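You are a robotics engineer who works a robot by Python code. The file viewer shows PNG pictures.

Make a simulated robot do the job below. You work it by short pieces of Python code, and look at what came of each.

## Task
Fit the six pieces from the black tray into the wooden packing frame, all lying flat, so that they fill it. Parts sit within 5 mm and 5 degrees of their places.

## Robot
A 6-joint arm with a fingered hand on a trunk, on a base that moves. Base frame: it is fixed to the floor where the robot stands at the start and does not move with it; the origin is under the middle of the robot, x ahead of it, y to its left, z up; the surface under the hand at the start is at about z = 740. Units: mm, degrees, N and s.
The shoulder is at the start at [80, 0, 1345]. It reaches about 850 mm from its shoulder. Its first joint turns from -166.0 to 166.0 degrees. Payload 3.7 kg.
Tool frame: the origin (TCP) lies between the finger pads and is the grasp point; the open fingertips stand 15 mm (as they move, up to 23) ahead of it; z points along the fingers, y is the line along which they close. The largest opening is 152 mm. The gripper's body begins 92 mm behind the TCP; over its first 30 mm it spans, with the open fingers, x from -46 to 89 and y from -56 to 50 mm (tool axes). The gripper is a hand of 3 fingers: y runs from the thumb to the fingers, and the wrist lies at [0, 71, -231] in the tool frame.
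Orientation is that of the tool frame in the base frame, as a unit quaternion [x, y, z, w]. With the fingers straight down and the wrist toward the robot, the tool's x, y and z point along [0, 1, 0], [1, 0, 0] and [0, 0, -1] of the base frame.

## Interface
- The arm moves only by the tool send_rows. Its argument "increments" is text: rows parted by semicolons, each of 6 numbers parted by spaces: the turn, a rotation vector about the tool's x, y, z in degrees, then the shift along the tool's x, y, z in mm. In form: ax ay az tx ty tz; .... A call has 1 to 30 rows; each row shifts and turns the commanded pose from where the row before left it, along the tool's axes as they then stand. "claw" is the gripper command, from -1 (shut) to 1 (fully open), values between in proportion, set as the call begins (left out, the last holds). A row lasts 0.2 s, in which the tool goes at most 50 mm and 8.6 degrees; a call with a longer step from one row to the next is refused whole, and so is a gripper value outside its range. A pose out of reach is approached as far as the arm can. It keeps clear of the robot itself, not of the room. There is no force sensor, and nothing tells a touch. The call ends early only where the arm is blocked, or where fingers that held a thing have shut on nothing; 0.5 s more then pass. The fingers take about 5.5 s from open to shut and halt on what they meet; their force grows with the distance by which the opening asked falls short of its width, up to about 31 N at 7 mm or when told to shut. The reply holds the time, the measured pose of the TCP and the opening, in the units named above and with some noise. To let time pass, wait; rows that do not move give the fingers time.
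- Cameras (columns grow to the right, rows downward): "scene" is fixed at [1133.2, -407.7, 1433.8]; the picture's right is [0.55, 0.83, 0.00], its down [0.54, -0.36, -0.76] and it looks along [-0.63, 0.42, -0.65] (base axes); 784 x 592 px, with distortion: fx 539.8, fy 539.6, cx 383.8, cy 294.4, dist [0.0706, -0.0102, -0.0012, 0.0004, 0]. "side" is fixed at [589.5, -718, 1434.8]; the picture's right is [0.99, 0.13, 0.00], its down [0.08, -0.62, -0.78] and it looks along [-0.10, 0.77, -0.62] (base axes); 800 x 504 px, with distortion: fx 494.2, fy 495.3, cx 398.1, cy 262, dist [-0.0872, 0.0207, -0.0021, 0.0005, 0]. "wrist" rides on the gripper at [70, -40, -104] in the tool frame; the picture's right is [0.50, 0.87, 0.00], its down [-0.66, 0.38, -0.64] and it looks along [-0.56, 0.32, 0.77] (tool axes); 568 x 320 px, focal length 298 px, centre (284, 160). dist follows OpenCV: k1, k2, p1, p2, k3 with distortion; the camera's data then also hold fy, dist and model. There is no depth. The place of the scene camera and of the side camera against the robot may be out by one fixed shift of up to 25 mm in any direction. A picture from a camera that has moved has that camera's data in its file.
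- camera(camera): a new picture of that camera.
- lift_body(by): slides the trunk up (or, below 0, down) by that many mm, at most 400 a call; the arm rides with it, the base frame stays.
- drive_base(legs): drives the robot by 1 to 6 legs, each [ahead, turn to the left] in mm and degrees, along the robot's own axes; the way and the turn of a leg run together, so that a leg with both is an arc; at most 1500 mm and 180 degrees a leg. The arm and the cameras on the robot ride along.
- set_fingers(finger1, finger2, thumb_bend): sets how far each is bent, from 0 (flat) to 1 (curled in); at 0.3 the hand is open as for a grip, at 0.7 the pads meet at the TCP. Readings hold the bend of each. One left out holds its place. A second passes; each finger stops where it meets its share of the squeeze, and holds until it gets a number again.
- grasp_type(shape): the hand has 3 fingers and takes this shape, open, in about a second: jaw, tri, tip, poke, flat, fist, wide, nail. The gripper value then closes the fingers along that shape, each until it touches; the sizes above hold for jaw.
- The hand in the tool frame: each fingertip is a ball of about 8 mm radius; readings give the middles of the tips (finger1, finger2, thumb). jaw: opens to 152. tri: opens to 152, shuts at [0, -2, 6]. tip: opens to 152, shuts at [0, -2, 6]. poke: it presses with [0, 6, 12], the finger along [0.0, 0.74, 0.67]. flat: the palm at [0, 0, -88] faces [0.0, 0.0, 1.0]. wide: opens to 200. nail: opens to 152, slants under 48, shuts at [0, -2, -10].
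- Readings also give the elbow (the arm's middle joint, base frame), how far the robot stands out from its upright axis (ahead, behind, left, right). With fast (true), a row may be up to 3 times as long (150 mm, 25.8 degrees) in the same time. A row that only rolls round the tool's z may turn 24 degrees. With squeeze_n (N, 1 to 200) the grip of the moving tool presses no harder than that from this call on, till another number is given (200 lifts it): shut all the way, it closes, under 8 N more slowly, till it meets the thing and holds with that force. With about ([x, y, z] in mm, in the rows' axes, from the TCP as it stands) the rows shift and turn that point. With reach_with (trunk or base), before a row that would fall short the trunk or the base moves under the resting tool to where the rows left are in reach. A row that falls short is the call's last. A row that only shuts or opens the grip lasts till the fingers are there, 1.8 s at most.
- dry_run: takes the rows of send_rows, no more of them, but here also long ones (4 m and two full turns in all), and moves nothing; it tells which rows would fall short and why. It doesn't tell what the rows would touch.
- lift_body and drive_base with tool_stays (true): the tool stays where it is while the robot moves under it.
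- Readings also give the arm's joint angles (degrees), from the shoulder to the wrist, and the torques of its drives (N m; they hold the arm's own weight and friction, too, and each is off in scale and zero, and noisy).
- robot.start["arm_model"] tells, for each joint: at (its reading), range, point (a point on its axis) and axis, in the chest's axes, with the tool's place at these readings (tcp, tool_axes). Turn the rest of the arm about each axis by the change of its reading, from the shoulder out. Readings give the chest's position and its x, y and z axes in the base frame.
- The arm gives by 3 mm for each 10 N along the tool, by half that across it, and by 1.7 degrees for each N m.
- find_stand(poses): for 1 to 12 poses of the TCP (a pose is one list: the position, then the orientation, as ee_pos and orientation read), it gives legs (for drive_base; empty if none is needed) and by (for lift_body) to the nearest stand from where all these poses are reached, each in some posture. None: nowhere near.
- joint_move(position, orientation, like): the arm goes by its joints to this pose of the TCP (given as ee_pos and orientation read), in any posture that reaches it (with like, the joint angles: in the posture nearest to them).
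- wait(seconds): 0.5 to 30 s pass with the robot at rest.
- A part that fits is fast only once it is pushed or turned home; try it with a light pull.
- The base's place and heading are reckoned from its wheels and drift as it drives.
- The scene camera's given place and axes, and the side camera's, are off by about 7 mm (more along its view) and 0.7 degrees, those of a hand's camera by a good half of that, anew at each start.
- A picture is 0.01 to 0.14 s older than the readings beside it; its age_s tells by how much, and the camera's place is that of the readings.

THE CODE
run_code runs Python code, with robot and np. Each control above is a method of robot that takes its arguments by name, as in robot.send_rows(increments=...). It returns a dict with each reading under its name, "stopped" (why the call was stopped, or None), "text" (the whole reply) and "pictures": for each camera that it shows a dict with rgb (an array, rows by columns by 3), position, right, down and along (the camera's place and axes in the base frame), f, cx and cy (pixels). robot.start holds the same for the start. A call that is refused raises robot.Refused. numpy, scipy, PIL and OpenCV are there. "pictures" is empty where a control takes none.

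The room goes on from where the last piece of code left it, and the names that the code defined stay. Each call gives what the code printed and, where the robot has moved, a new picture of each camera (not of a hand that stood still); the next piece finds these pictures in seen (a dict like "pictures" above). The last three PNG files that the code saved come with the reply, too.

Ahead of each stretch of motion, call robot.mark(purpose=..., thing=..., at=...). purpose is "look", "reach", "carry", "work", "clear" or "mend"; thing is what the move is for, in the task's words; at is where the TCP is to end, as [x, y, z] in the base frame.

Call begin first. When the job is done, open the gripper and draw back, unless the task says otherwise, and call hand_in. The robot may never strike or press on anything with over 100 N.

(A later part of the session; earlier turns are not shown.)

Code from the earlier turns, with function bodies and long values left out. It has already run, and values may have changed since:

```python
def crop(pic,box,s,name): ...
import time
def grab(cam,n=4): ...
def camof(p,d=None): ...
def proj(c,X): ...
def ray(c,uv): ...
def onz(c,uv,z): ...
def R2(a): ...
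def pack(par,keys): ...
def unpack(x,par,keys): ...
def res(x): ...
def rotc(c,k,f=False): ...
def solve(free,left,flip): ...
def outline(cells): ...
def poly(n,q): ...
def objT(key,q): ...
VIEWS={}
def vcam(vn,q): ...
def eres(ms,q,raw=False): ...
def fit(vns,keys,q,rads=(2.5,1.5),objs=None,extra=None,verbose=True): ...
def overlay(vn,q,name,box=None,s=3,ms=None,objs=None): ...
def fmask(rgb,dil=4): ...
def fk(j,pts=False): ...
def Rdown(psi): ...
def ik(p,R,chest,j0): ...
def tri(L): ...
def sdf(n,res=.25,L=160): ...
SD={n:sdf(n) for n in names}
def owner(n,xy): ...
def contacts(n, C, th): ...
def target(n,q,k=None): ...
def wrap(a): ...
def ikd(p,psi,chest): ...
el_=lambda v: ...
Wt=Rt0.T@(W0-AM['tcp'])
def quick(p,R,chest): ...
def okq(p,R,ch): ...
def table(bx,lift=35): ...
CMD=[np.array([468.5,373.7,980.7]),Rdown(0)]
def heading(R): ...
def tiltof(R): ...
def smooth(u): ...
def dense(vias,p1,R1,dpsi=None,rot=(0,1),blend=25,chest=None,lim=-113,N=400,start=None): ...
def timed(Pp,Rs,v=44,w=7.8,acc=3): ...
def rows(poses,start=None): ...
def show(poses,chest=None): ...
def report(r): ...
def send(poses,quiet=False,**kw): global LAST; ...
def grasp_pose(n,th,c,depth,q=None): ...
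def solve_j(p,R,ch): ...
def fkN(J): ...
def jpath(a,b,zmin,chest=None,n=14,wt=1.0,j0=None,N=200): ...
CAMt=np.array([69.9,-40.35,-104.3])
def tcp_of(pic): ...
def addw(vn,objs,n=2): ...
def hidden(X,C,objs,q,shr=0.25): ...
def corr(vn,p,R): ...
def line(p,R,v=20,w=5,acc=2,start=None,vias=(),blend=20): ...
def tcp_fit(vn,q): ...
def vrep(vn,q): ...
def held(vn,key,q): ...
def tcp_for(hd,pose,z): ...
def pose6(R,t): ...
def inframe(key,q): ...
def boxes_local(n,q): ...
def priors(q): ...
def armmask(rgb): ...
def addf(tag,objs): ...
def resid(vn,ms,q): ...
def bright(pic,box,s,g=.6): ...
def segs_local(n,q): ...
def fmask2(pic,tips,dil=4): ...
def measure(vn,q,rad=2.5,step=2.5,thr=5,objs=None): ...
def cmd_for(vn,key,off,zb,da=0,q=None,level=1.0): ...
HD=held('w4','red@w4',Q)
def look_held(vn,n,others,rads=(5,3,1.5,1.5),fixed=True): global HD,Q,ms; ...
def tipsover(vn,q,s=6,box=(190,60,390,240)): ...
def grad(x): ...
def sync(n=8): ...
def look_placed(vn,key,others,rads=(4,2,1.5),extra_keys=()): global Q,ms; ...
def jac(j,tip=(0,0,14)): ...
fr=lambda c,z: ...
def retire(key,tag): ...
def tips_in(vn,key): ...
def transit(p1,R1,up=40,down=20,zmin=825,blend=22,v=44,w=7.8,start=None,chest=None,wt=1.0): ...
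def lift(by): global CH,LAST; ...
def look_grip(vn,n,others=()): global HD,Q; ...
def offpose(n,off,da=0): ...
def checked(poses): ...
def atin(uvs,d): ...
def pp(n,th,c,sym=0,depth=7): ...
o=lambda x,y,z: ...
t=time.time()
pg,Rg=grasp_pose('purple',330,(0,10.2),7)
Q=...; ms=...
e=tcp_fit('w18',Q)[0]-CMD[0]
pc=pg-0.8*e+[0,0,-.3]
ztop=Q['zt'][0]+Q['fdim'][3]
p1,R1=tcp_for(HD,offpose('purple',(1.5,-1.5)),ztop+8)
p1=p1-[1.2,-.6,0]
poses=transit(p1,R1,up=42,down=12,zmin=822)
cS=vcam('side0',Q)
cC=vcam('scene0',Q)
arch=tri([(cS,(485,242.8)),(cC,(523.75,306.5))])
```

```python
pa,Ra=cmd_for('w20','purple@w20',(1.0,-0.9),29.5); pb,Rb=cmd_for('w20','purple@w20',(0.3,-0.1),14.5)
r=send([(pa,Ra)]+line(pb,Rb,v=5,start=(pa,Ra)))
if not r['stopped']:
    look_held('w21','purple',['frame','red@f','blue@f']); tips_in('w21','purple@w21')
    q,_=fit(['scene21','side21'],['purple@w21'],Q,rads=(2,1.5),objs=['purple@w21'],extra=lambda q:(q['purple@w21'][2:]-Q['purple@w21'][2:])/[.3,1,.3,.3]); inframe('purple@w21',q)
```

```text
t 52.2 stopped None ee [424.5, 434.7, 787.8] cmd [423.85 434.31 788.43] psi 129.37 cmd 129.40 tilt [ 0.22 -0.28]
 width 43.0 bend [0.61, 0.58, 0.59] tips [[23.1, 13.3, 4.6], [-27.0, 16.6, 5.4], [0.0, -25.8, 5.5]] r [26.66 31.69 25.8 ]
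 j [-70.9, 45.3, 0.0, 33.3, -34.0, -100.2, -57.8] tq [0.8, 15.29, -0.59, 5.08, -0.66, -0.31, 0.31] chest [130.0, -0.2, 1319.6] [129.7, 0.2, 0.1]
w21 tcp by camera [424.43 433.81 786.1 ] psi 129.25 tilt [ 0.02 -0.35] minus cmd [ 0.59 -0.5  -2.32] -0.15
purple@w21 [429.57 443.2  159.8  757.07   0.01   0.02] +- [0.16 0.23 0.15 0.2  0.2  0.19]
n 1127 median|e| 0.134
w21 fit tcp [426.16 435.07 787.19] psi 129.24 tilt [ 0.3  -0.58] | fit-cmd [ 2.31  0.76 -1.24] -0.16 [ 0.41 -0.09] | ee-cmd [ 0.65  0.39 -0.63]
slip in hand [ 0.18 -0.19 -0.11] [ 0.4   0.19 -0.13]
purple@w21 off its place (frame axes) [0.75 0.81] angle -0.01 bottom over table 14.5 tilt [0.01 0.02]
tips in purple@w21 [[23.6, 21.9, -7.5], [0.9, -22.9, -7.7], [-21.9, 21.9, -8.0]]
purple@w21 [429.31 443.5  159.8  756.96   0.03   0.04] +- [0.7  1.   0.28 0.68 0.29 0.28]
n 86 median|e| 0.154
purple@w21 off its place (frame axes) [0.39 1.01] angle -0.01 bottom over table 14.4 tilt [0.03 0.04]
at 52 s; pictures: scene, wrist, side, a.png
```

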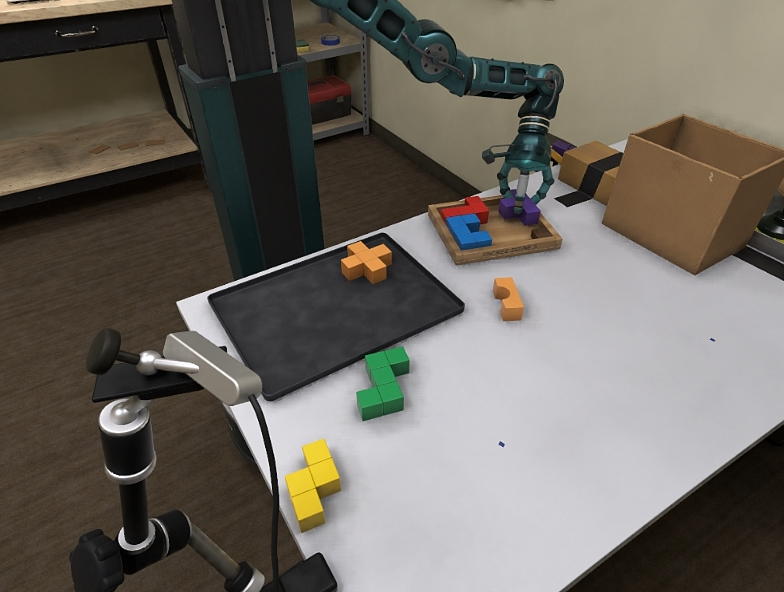

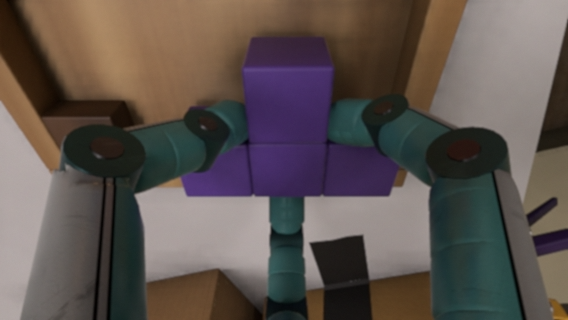

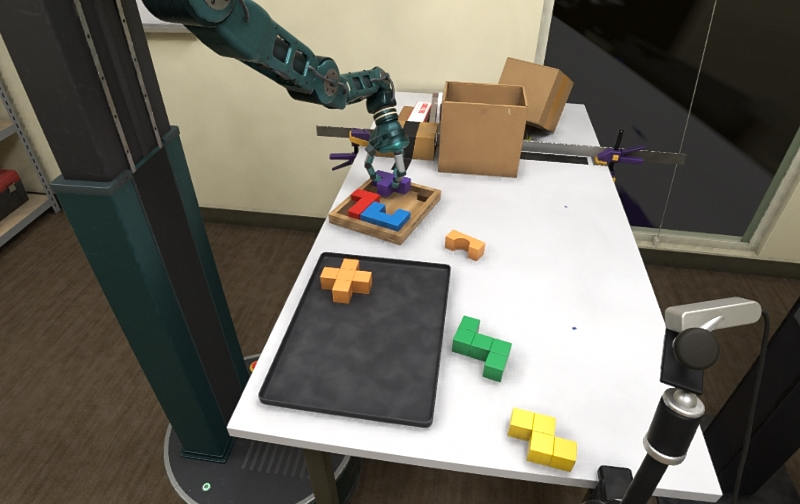

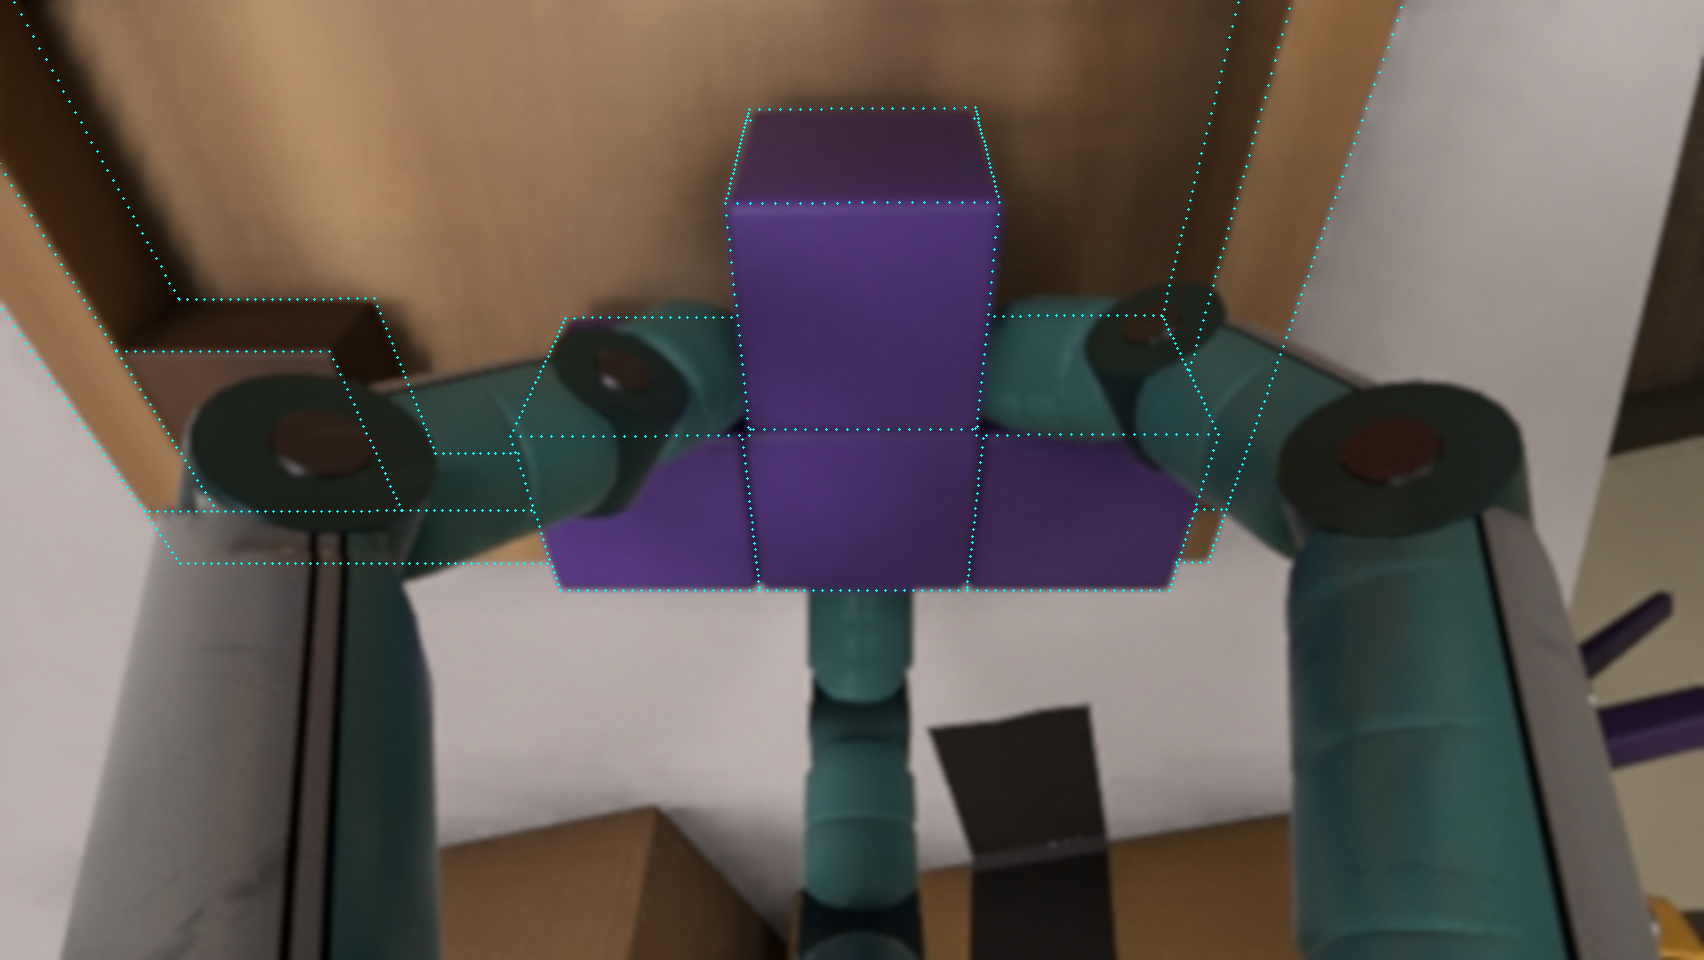

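```python
pa,Ra=cmd_for('w21','purple@w21',(0.2,1.1),12.7)
send([(pa,Ra)],quiet=True)
robot.mark(purpose='clear',thing='purple T piece',at=[float(x) for x in pa+[0,0,30]])
r=send([(pa,Ra)],claw=-0.2)
Q['purple@f']=target('purple',Q); look_placed('w22','purple@f',['frame','red@f','blue@f']); tips_in('w22','purple@f')
```

```text
t 54.1 stopped None ee [422.2, 434.8, 787.5] cmd [423.42 434.77 786.63] psi 129.37 cmd 129.41 tilt [ 0.15 -0.43]
 width 64.4 bend [0.53, 0.53, 0.53] tips [[34.4, 20.0, 6.0], [-35.3, 20.1, 5.7], [-0.4, -39.1, 5.3]] r [39.79 40.62 39.1 ]
 j [-71.1, 45.7, 0.0, 32.2, -33.9, -99.7, -57.3] tq [0.24, 14.91, -0.59, 4.45, -0.53, -0.49, 0.17] chest [130.0, -0.2, 1319.6] [129.7, 0.2, 0.1]
w22 tcp by camera [424.04 435.67 786.45] psi 129.24 tilt [ 0.11 -0.4 ] minus cmd [ 0.62  0.9  -0.17] -0.17
frame moved [-0.1  -0.17  0.09]
purple@f [428.14 443.73 159.89] +- [0.14 0.12 0.11]
n 1224 median|e| 0.137
w22 fit tcp [425.5  436.08 786.16] psi 129.23 tilt [ 0.11 -0.48] | fit-cmd [ 2.08  1.31 -0.47] -0.19 [0.22 0.04] | ee-cmd [-1.22  0.03  0.87]
purple@f off its place (frame axes) [-0.77  0.81] angle 0.08 bottom over table 9.6 tilt 
tips in purple@f [[34.5, 27.4, -5.0], [-0.9, -32.6, -4.2], [-34.0, 27.7, -3.8]]
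at 54 s; pictures: scene, wrist, side, a.png
```

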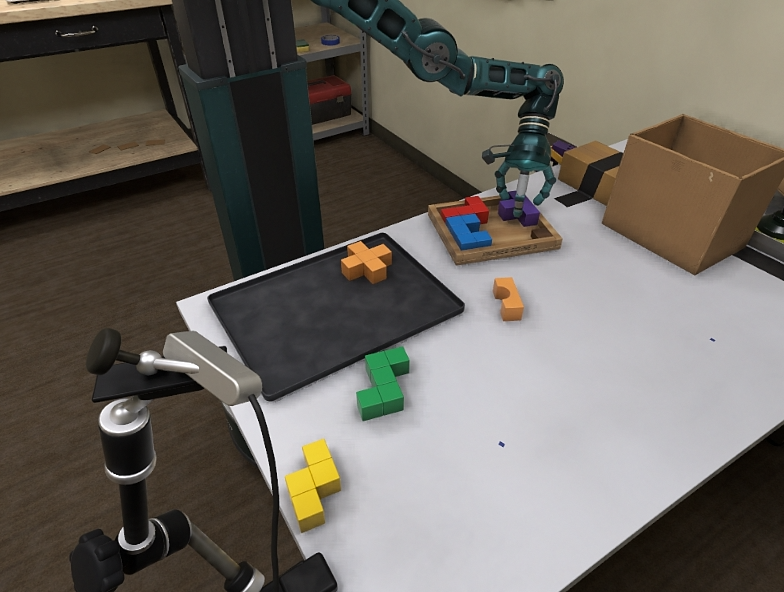

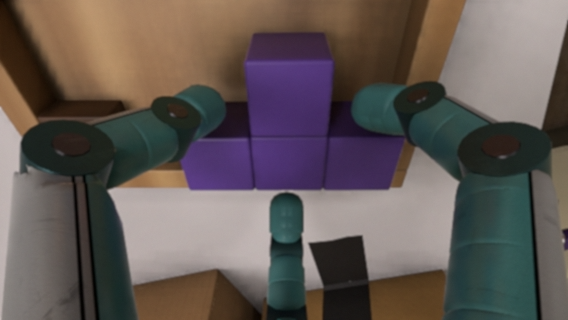

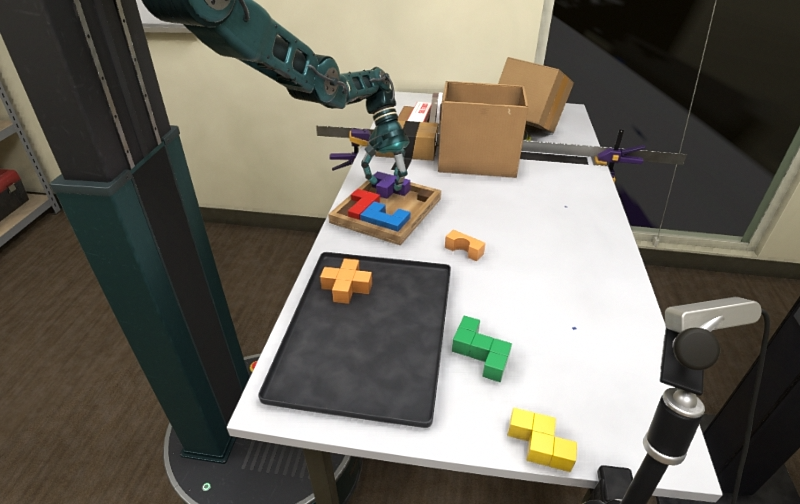

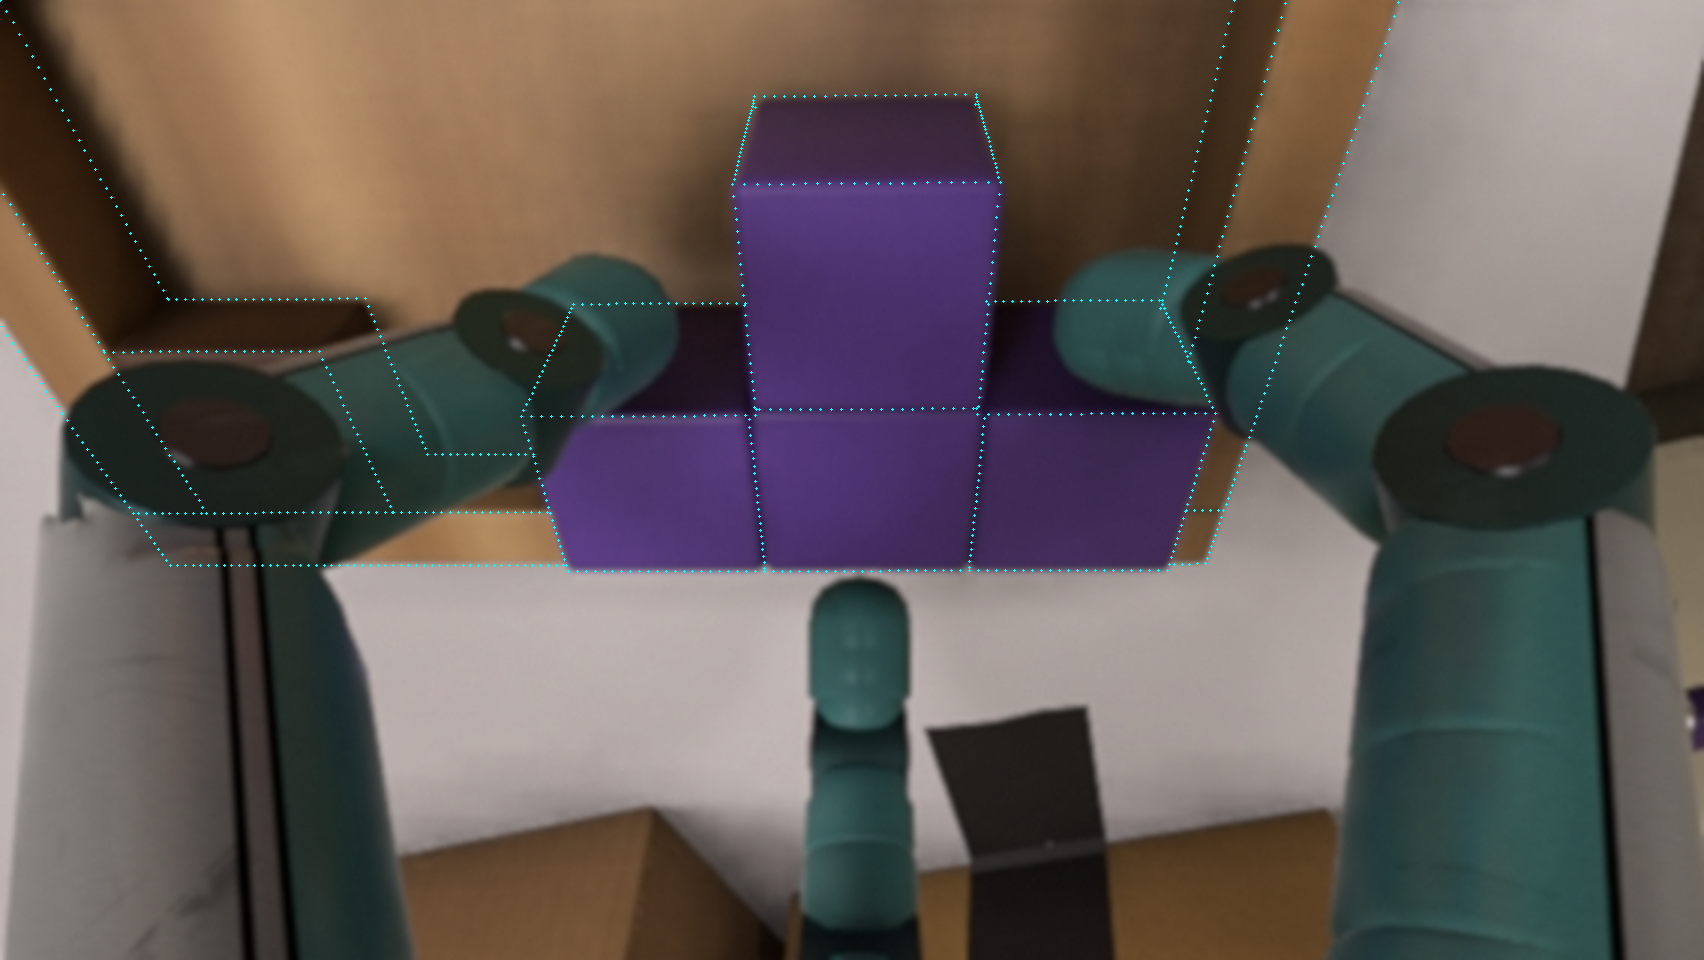

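```python
BIAS=np.array([1.3,-.3,-.4])
pg,Rg=grasp_pose('orange',165,(10.6,10.6),7)
poses=transit(pg+[0,0,28]-BIAS,Rg,up=32,down=5,zmin=815); show(poses)
if checked(poses+line(pg,Rg,start=poses[-1])):
    robot.mark(purpose='reach',thing='orange cross piece',at=[float(x) for x in pg])
    r=send(poses,claw=0.37)
    addw('w23',['orange']); Q,ms=fit(['w23'],['d_w23'],Q,rads=(8,4,2,1.5)); vrep('w23',Q); tips_in('w23','orange'); overlay('w23',Q,'a.png')
```

```text
[423. 435. 795.] psi 129 tilt 0.5 [  11. -102.  -59. 1102.   45.   36.]
[424. 433. 811.] psi 130 tilt 0.5 [  21. -107.  -63. 1092.   43.   44.]
[428. 411. 816.] psi 132 tilt 0.5 [  41. -110.  -70. 1068.   37.   56.]
[432. 379. 815.] psi 136 tilt 0.5 [  68. -111.  -78. 1041.   30.   69.]
[434. 339. 815.] psi 140 tilt 0.3 [ 105. -111.  -87. 1015.   22.   82.]
[435. 298. 815.] psi 145 tilt 0.2 [ 140. -109.  -95.  998.   14.   94.]
[433. 258. 815.] psi 150 tilt 0.2 [ 175. -107. -103.  986.    7.  104.]
[430. 217. 816.] psi 155 tilt 0.3 [ 207. -103. -110.  979.    1.  112.]
[426. 177. 816.] psi 159 tilt 0.3 [ 236.  -98. -116.  977.   -6.  119.]
[420. 137. 817.] psi 162 tilt 0.4 [ 261.  -93. -122.  979.  -13.  125.]
[413. 106. 816.] psi 163 tilt 0.4 [ 277.  -88. -126.  984.  -18.  129.]
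[407.  82. 814.] psi 163 tilt 0.3 [ 286.  -85. -129.  990.  -22.  131.]
[403.  67. 810.] psi 164 tilt 0.1 [ 289.  -81. -131.  994.  -24.  132.]
[401.  61. 806.] psi 164 tilt 0.0 [ 288.  -80. -132.  996.  -25.  132.]
would fall short: row 13, 14, 15, 16, 17 (row 13: the arm would meet the robot's body; short by 11.0 mm and 0.0 degrees; the last pose is in reach with the trunk moved by -100.0 mm; with reach_with the robot looks for a place from which the rows are in reach)
at 54 s; pictures: scene, wrist, side
```

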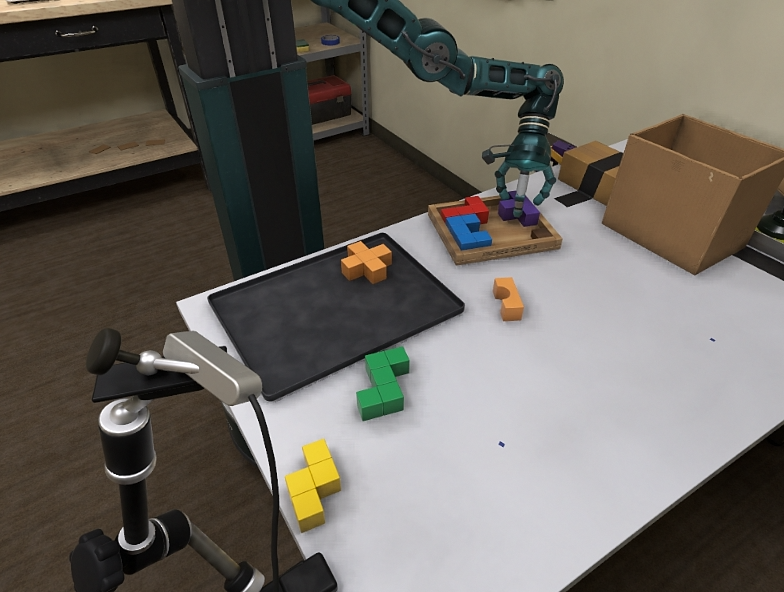

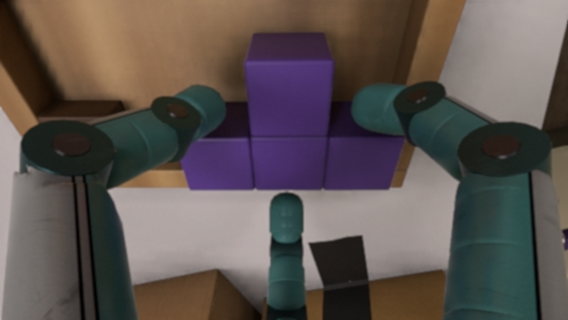

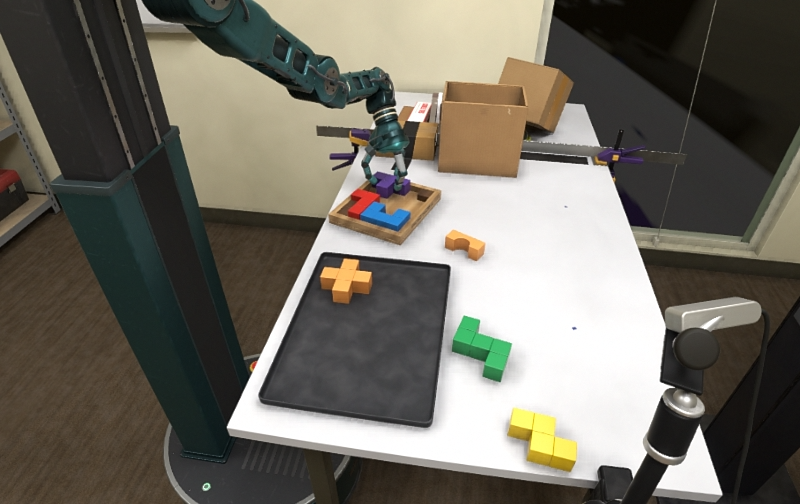

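```python
# exact grip: two tips in the inner corners, the third on the lower face
A_=np.array([24.25,24.25]); B_=np.array([-24.25,9.75]); u=(A_-B_)/np.linalg.norm(A_-B_); nrm=np.array([u[1],-u[0]]); rr=np.linalg.norm(A_-B_)/np.sqrt(3)
cY=(A_+B_)/2+nrm*rr/2; thY=np.degrees(np.arctan2(-nrm[1],-nrm[0])); print(cY,thY,rr,(-24.25-cY[1])/nrm[1],cY+nrm*(-24.25-cY[1])/nrm[1])
pg,Rg=grasp_pose('yellow',thY,cY,7); print(pg,heading(Rg))
mid=(np.array([700,-160,822.]),Rdown(113))
for h in(1320,1230,1130): print(h,np.round(quick(*mid,np.array([130,0,h]))))
for dz in(0,28): print(np.round(quick(pg+[0,0,dz],Rg,np.array([130,0,1130]))))
print('camera',pg+Rg@CAMt,'wrist',pg+Rg@Wt)
poses=transit(*mid,up=32,down=0,zmin=815); show(poses); checked(poses)
```

```text
[4.19 3.  ] 106.64503821467595 29.226129861250307 28.440998995499037 [ 12.33 -24.25]
[ 762.38 -283.33  774.25] 96.31318525175892
1320 [  65.  -76. -123. 1047.   31.   67.]
1230 [ 103.  -91. -132.  968.   34.   82.]
1130 [ 129. -104. -141.  901.   42.   90.]
[   9.  -78. -116. 1008.   63.   34.]
[  14.  -83. -119. 1010.   64.   39.]
camera [ 697.34 -331.12  878.55] wrist [ 754.55 -213.04 1004.84]
[423. 435. 795.] psi 129 tilt 0.5 [  11. -102.  -59. 1102.   45.   36.]
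[425. 433. 811.] psi 129 tilt 0.5 [  20. -107.  -62. 1094.   43.   43.]
[443. 419. 817.] psi 128 tilt 0.5 [  26. -109.  -65. 1087.   41.   48.]
[468. 397. 816.] psi 126 tilt 0.8 [  31. -109.  -68. 1079.   40.   51.]
[498. 369. 815.] psi 124 tilt 1.0 [  38. -109.  -72. 1070.   38.   55.]
[527. 339. 815.] psi 122 tilt 1.0 [  45. -108.  -75. 1063.   36.   58.]
[553. 307. 815.] psi 120 tilt 0.9 [  51. -107.  -78. 1056.   34.   61.]
[578. 273. 815.] psi 118 tilt 0.7 [  57. -106.  -82. 1050.   32.   64.]
[600. 238. 815.] psi 117 tilt 0.6 [  62. -105.  -85. 1046.   31.   66.]
[619. 202. 815.] psi 115 tilt 0.5 [  67. -103.  -88. 1042.   30.   68.]
[636. 164. 815.] psi 114 tilt 0.5 [  71. -101.  -92. 1039.   29.   70.]
[651. 125. 815.] psi 113 tilt 0.5 [  74.  -99.  -95. 1036.   29.   71.]
[664.  86. 815.] psi 112 tilt 0.6 [  76.  -96.  -99. 1035.   28.   72.]
[674.  45. 815.] psi 112 tilt 0.6 [  76.  -94. -102. 1035.   28.   72.]
[683.   5. 816.] psi 111 tilt 0.7 [  76.  -90. -106. 1035.   28.   72.]
[689. -36. 816.] psi 111 tilt 0.8 [  74.  -87. -110. 1037.   29.   71.]
[694. -77. 818.] psi 112 tilt 0.8 [  72.  -84. -115. 1039.   29.   70.]
[ 697. -110.  819.] psi 112 tilt 0.6 [  69.  -81. -118. 1042.   30.   69.]
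[ 699. -135.  820.] psi 113 tilt 0.4 [  67.  -78. -120. 1044.   31.   68.]
[ 700. -152.  821.] psi 113 tilt 0.1 [  66.  -77. -122. 1046.   31.   68.]
[ 700. -160.  822.] psi 113 tilt 0.0 [  65.  -76. -123. 1047.   31.   67.]
every row is in reach
at 54 s; pictures: scene, wrist, side
```

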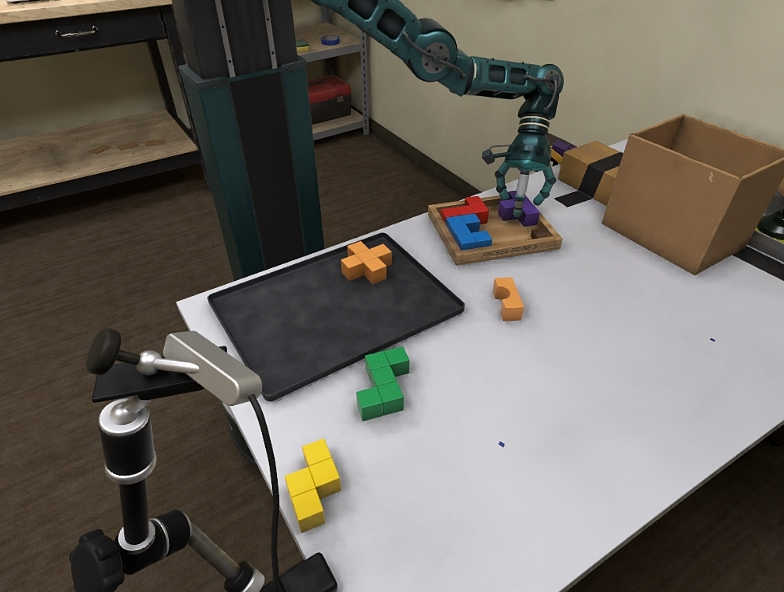

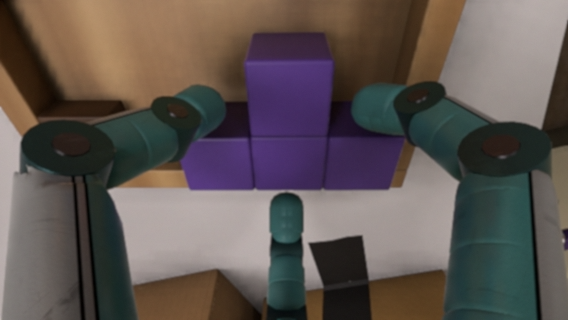

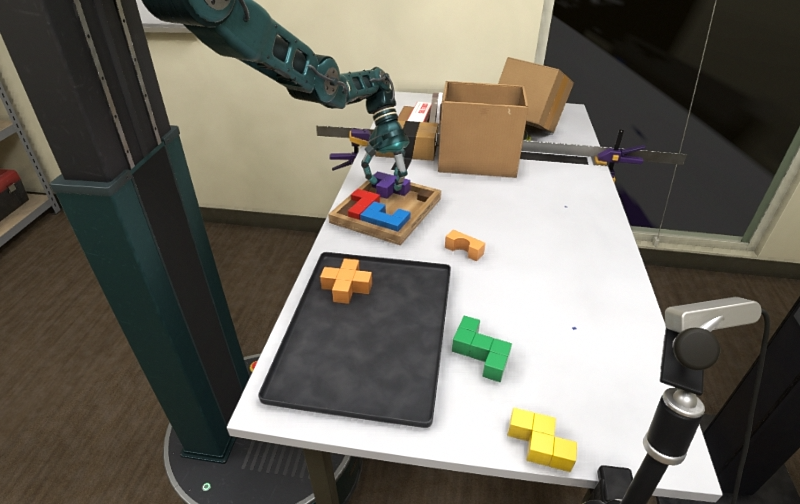

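```python
robot.mark(purpose='reach',thing='yellow Z piece',at=[float(x) for x in pg])
r=send(poses,claw=-0.12,quiet=True)
if not r['stopped']:
    r=robot.lift_body(by=-195,tool_stays=True); LAST=r; report(r); CH=np.array([129.7,0,r['chest position'][2]]); sync()
    poses=transit(pg+[0,0,28]-BIAS,Rg,up=0,down=4,zmin=805)
    if checked(poses+line(pg-BIAS,Rg,start=poses[-1])):
        send(poses)
        addw('w23',['yellow']); Q,ms=fit(['w23'],['d_w23'],Q,rads=(8,4,2,1.5)); vrep('w23',Q); tips_in('w23','yellow'); overlay('w23',Q,'a.png')
```

```text
t 62.1 stopped None ee [700.2, -160.0, 822.7] cmd [ 700. -160.  822.] psi 112.84 cmd 113.00 tilt [0. 0.]
 width 67.5 bend [0.53, 0.53, 0.52] tips [[36.3, 20.9, 6.6], [-35.8, 20.9, 6.0], [0.1, -40.5, 5.8]] r [41.89 41.45 40.5 ]
 j [11.6, 43.0, 0.0, 90.1, -33.3, -105.0, -141.4] tq [0.45, 14.55, -0.59, 4.87, -0.36, 0.43, 0.22] chest [129.7, 0.6, 1125.9] [129.7, 0.2, 0.1]
commanded [ 701.3  -159.52  821.42] psi 112.98 [ 0.02 -0.04] rms 0.26 was [ 700. -160.  822.] 113.00
tips [[ 35.88  20.99   6.16]
 [-36.17  21.1    6.05]
 [  0.11 -40.94   6.05]]
every row is in reach
t 64.1 stopped None ee [759.9, -282.9, 801.7] cmd [ 761.08 -283.03  802.65] psi 96.31 cmd 96.31 tilt [0.22 0.24]
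 width 67.5 bend [0.53, 0.53, 0.52] tips [[36.3, 20.9, 6.6], [-35.8, 20.9, 6.0], [0.1, -40.5, 5.8]] r [41.89 41.45 40.5 ]
 j [21.5, 63.4, 0.0, 40.4, -34.8, -84.1, -120.4] tq [0.62, 17.79, -0.16, 5.63, -0.6, 0.22, 0.15] chest [129.6, 0.8, 1126.0] [129.7, 0.2, 0.1]
w23 tcp by camera [ 760.54 -283.76  801.29] psi 96.27 tilt [0.16 0.13] minus cmd [-0.54 -0.73 -1.36] -0.04
n 358 median|e| 0.178
w23 fit tcp [ 760.51 -281.55  802.43] psi 96.42 tilt [0.13 0.2 ] | fit-cmd [-0.56  1.48 -0.21] 0.11 [0.13 0.2 ] | ee-cmd [-1.18  0.13 -0.95]
tips in yellow [[-38.8, 14.0, 20.8], [30.3, 34.8, 21.1], [13.6, -34.4, 21.3]]
at 64 s; pictures: scene, wrist, side, a.png
```

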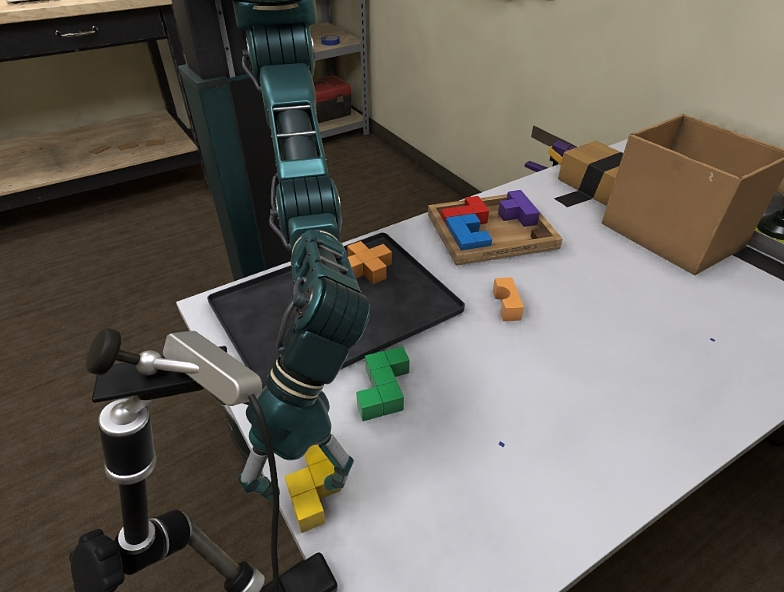

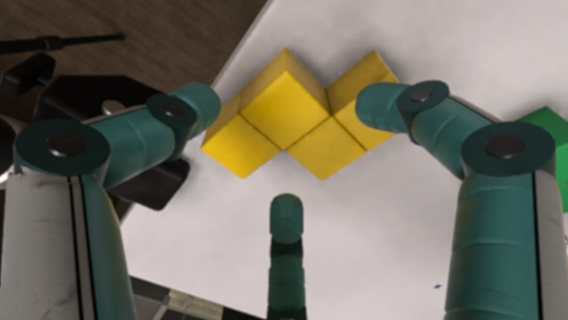

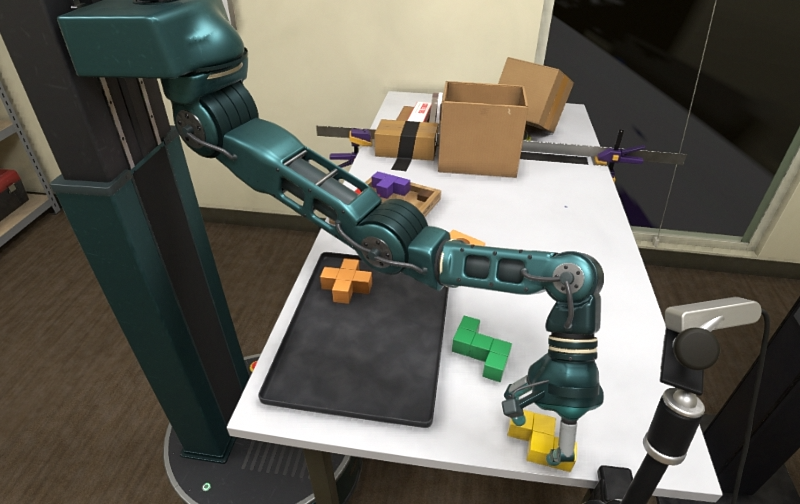

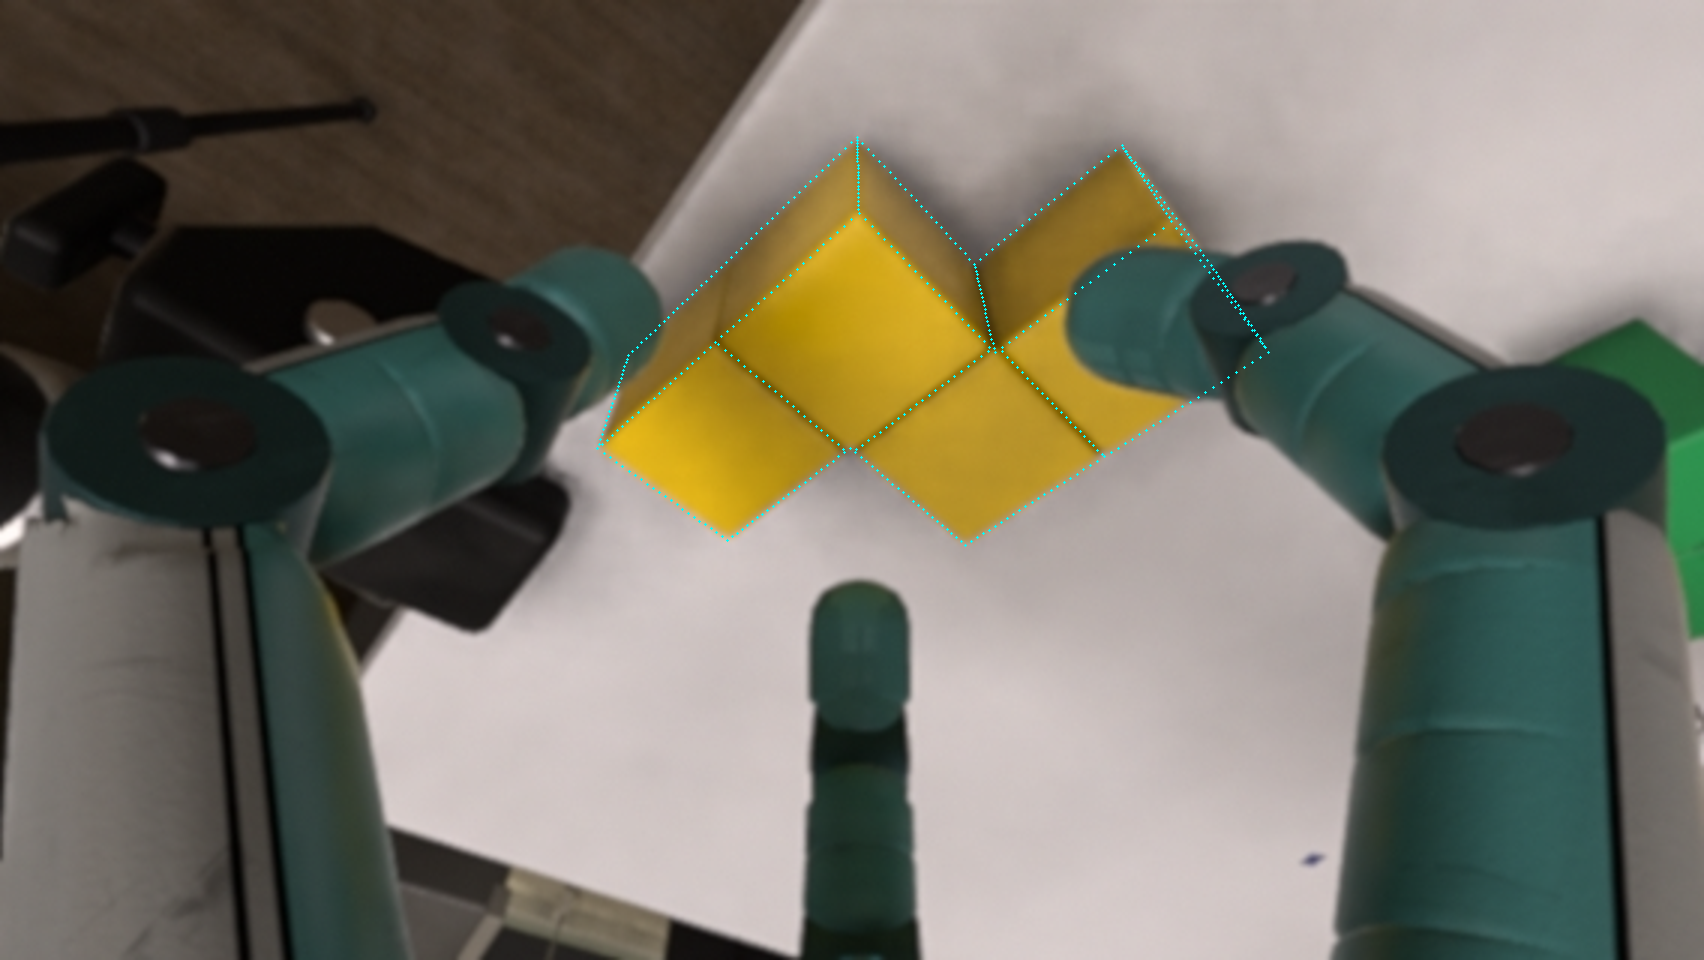

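```python
pg,Rg=grasp_pose('yellow',117,(8.7,0.3),6.5)
e=tcp_fit('w23',Q)[0]-CMD[0]; pc=pg-0.9*e
ft=np.array(LAST['fingertips']); Ro,to=objT('yellow',Q); L_=((ft@Rg.T+pg)-to)@Ro; print(L_,SD['yellow'](L_[:,:2]))
p0,R0=CMD; Rh=Rdown((heading(R0)+heading(Rg))/2)
poses=[((p0+pc+[0,0,23])/2,Rh),(pc+[0,0,21],Rg),(pc+[0,0,12],Rg),(pc+[0,0,4],Rg),(pc,Rg)]
if checked(poses):
    send(poses,quiet=True)
    r=send([(pc,Rg)],claw=-0.63,squeeze_n=14)
    look_grip('w24','yellow')
```

```text
[[-33.13   2.44  25.58]
 [ 31.11  35.17  26.18]
 [ 27.   -35.83  26.38]] [15.31 14.61 19.33]
every row is in reach
t 66.8 stopped None ee [767.9, -288.4, 772.6] cmd [ 766.84 -288.12  774.94] psi 106.55 cmd 106.67 tilt [0. 0.]
 width 44.1 bend [0.6, 0.6, 0.59] tips [[24.5, 13.9, 5.4], [-24.3, 14.2, 5.1], [0.5, -25.7, 4.1]] r [28.17 28.14 25.7 ]
 j [22.4, 61.8, 0.0, 37.8, -31.4, -74.3, -127.2] tq [0.52, 18.28, -0.49, 6.04, -0.51, 0.21, 0.13] chest [129.7, 0.6, 1126.0] [129.7, 0.2, 0.1]
w24 tcp by camera [ 767.63 -289.1   773.11] psi 106.68 tilt [-0.06  0.03] minus cmd [ 0.79 -0.98 -1.83] 0.01
yellow@w24 [ 762.45 -290.44   -5.4   742.92   -0.73   -0.17] +- [1.11 1.1  0.28 0.97 0.29 0.28]
n 293 median|e| 0.143
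w24 fit tcp [ 767.63 -289.1   773.11] psi 106.68 tilt [-0.06  0.03] | fit-cmd [ 0.79 -0.98 -1.83] 0.01 [-0.06  0.03] | ee-cmd [ 1.06 -0.28 -2.34]
moved by the grip [ 4.73 -4.91  4.93  0.35 -0.73 -0.17]
tips in yellow@w24 [[-22.8, 5.2, -7.7], [22.3, 23.8, -7.4], [14.3, -22.5, -6.9]]
at 67 s; pictures: scene, wrist, side, a.png
```

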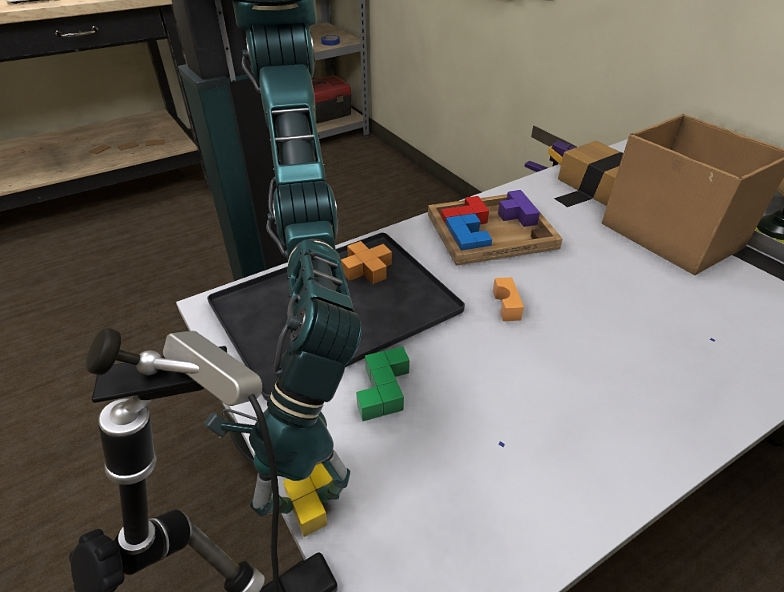

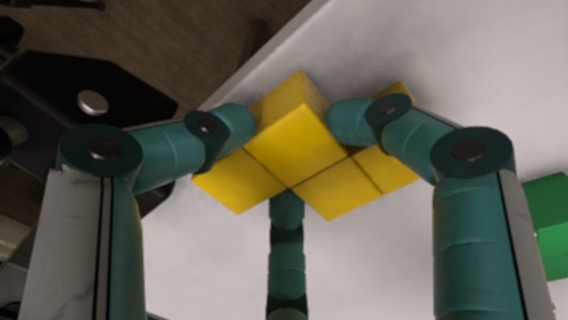

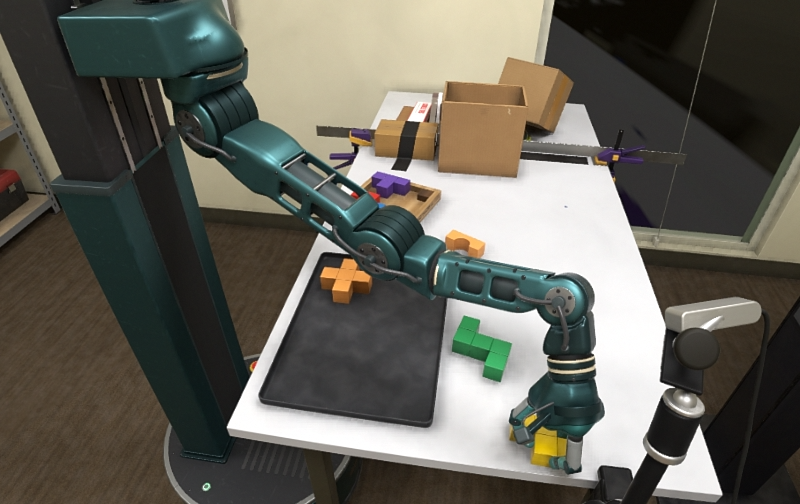

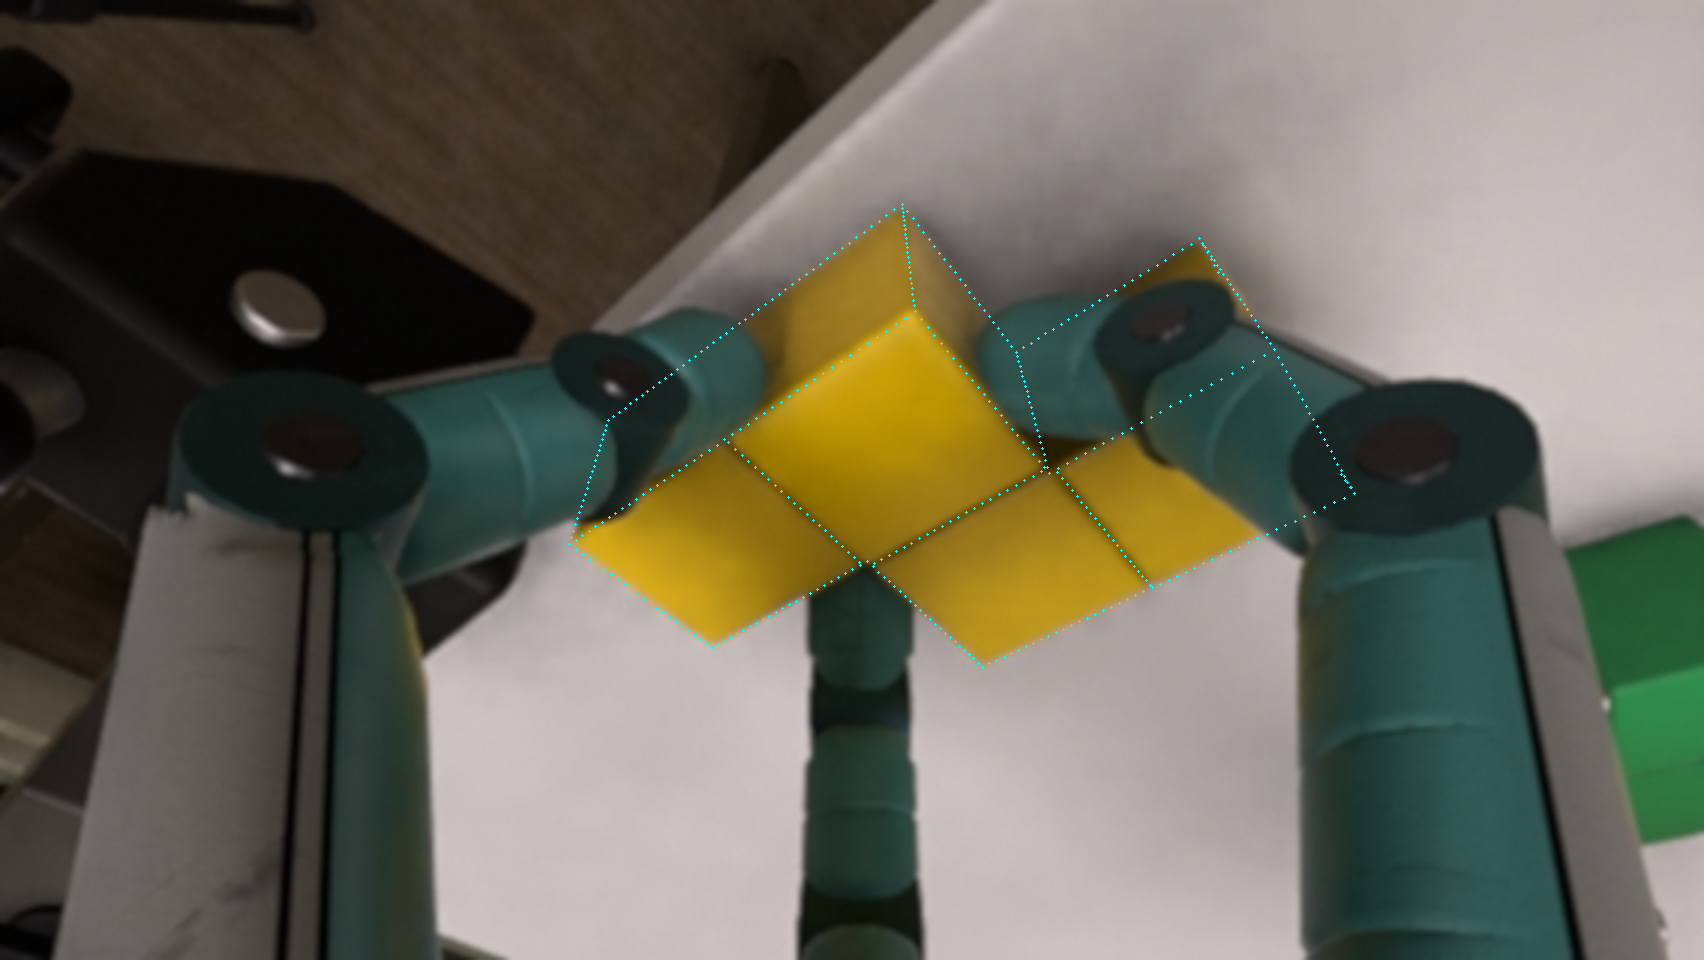

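```python
ptop=Q['zt'][0]+Q['fblk'][0]+Q['H'][0]
p1,R1=tcp_for(HD,offpose('yellow',(-0.4,1.0)),ptop+6); p1=p1-BIAS; print(p1,heading(R1),np.degrees(tiltof(R1)))
mid=(np.array([712,-170,826.]),Rdown(120))
poses=transit(*mid,up=42,down=0,zmin=820); print(np.round(quick(*mid,np.array([130,0,1300]))),np.round(quick(*mid,CH)))
if checked(poses):
    robot.mark(purpose='carry',thing='yellow Z piece',at=[float(x) for x in p1-[0,0,21]])
    r=send(poses)
    if not r['stopped']:
        r=robot.lift_body(by=175,tool_stays=True); LAST=r; report(r); CH=np.array([129.7,0,r['chest position'][2]]); sync()
        poses=transit(p1,R1,up=0,down=12,zmin=829)
        if not r['stopped'] and r['gripper_width']>38 and checked(poses):
            r=send(poses)
            if not r['stopped']: look_held('w25','yellow',['frame','red@f','blue@f','purple@f'],rads=(8,5,3,1.5,1.5)); tips_in('w25','yellow@w25')
```

```text
[488.25 318.4  821.45] -178.1123359884739 [-0.02  0.7  -0.  ]
[  70.  -75. -132. 1033.   33.   69.] [ 123. -101. -147.  905.   44.   88.]
every row is in reach
t 68.9 stopped None ee [711.8, -170.2, 826.5] cmd [ 712. -170.  826.] psi 120.02 cmd 120.00 tilt [0.08 0.14]
 width 44.1 bend [0.6, 0.6, 0.59] tips [[24.5, 13.9, 5.4], [-24.3, 14.2, 5.1], [0.5, -25.7, 4.1]] r [28.17 28.14 25.7 ]
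 j [13.2, 44.3, 0.0, 88.2, -28.6, -101.2, -146.9] tq [0.53, 16.38, -0.89, 5.17, -0.43, 0.37, 0.19] chest [129.7, 0.6, 1126.0] [129.7, 0.2, 0.1]
t 72.2 stopped None ee [712.0, -170.1, 826.1] cmd [ 712. -170.  826.] psi 120.02 cmd 120.00 tilt [0.08 0.14]
 width 43.9 bend [0.6, 0.6, 0.59] tips [[24.5, 13.9, 5.4], [-24.3, 14.2, 5.1], [0.5, -25.7, 4.1]] r [28.17 28.14 25.7 ]
 j [13.2, 33.4, 0.0, 69.0, -29.2, -74.8, -132.4] tq [0.23, 14.36, -0.85, 6.07, -0.49, 0.14, 0.15] chest [130.3, -0.1, 1300.0] [129.7, 0.2, 0.1]
commanded [ 712.62 -169.89  825.59] psi 119.99 [-0.01 -0.  ] rms 0.28 was [ 712. -170.  826.] 120.00
tips [[ 24.23  13.96   4.92]
 [-23.71  14.11   4.91]
 [  0.17 -25.1    4.11]]
every row is in reach
t 76.1 stopped None ee [487.4, 317.9, 821.2] cmd [488.25 318.4  821.45] psi -178.06 cmd -178.11 tilt [-0.34  0.64]
 width 43.9 bend [0.6, 0.6, 0.59] tips [[24.5, 13.9, 5.4], [-24.3, 14.2, 5.1], [0.5, -25.7, 4.1]] r [28.17 28.14 25.7 ]
 j [-56.5, 15.6, 0.0, 98.0, -31.3, -88.7, -131.7] tq [0.65, 9.6, -0.4, 5.73, -0.48, 0.34, 0.2] chest [130.3, 0.2, 1300.0] [129.7, 0.2, 0.1]
w25 tcp by camera [485.79 317.82 820.82] psi -178.21 tilt [-0.27  0.71] minus cmd [-2.46 -0.58 -0.63] -0.10
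yellow@w25 [487.44 312.37  69.99 791.19  -0.13   0.47] +- [0.11 0.13 0.12 0.16 0.15 0.14]
n 1652 median|e| 0.139
w25 fit tcp [487.87 318.12 821.23] psi -178.08 tilt [-0.46  0.5 ] | fit-cmd [-0.38 -0.28 -0.22] 0.03 [-0.44 -0.2 ] | ee-cmd [-0.85 -0.5  -0.25]
slip in hand [ 0.18  0.11 -0.1 ] [-0.65 -0.33 -0.15]
yellow@w25 off its place (frame axes) [-1.84 -0.  ] angle 0.18 bottom over table 48.7 tilt [-0.13  0.47]
tips in yellow@w25 [[-22.5, 5.5, -7.9], [22.6, 24.0, -7.8], [14.5, -22.3, -6.7]]
at 76 s; pictures: scene, wrist, side, a.png
```

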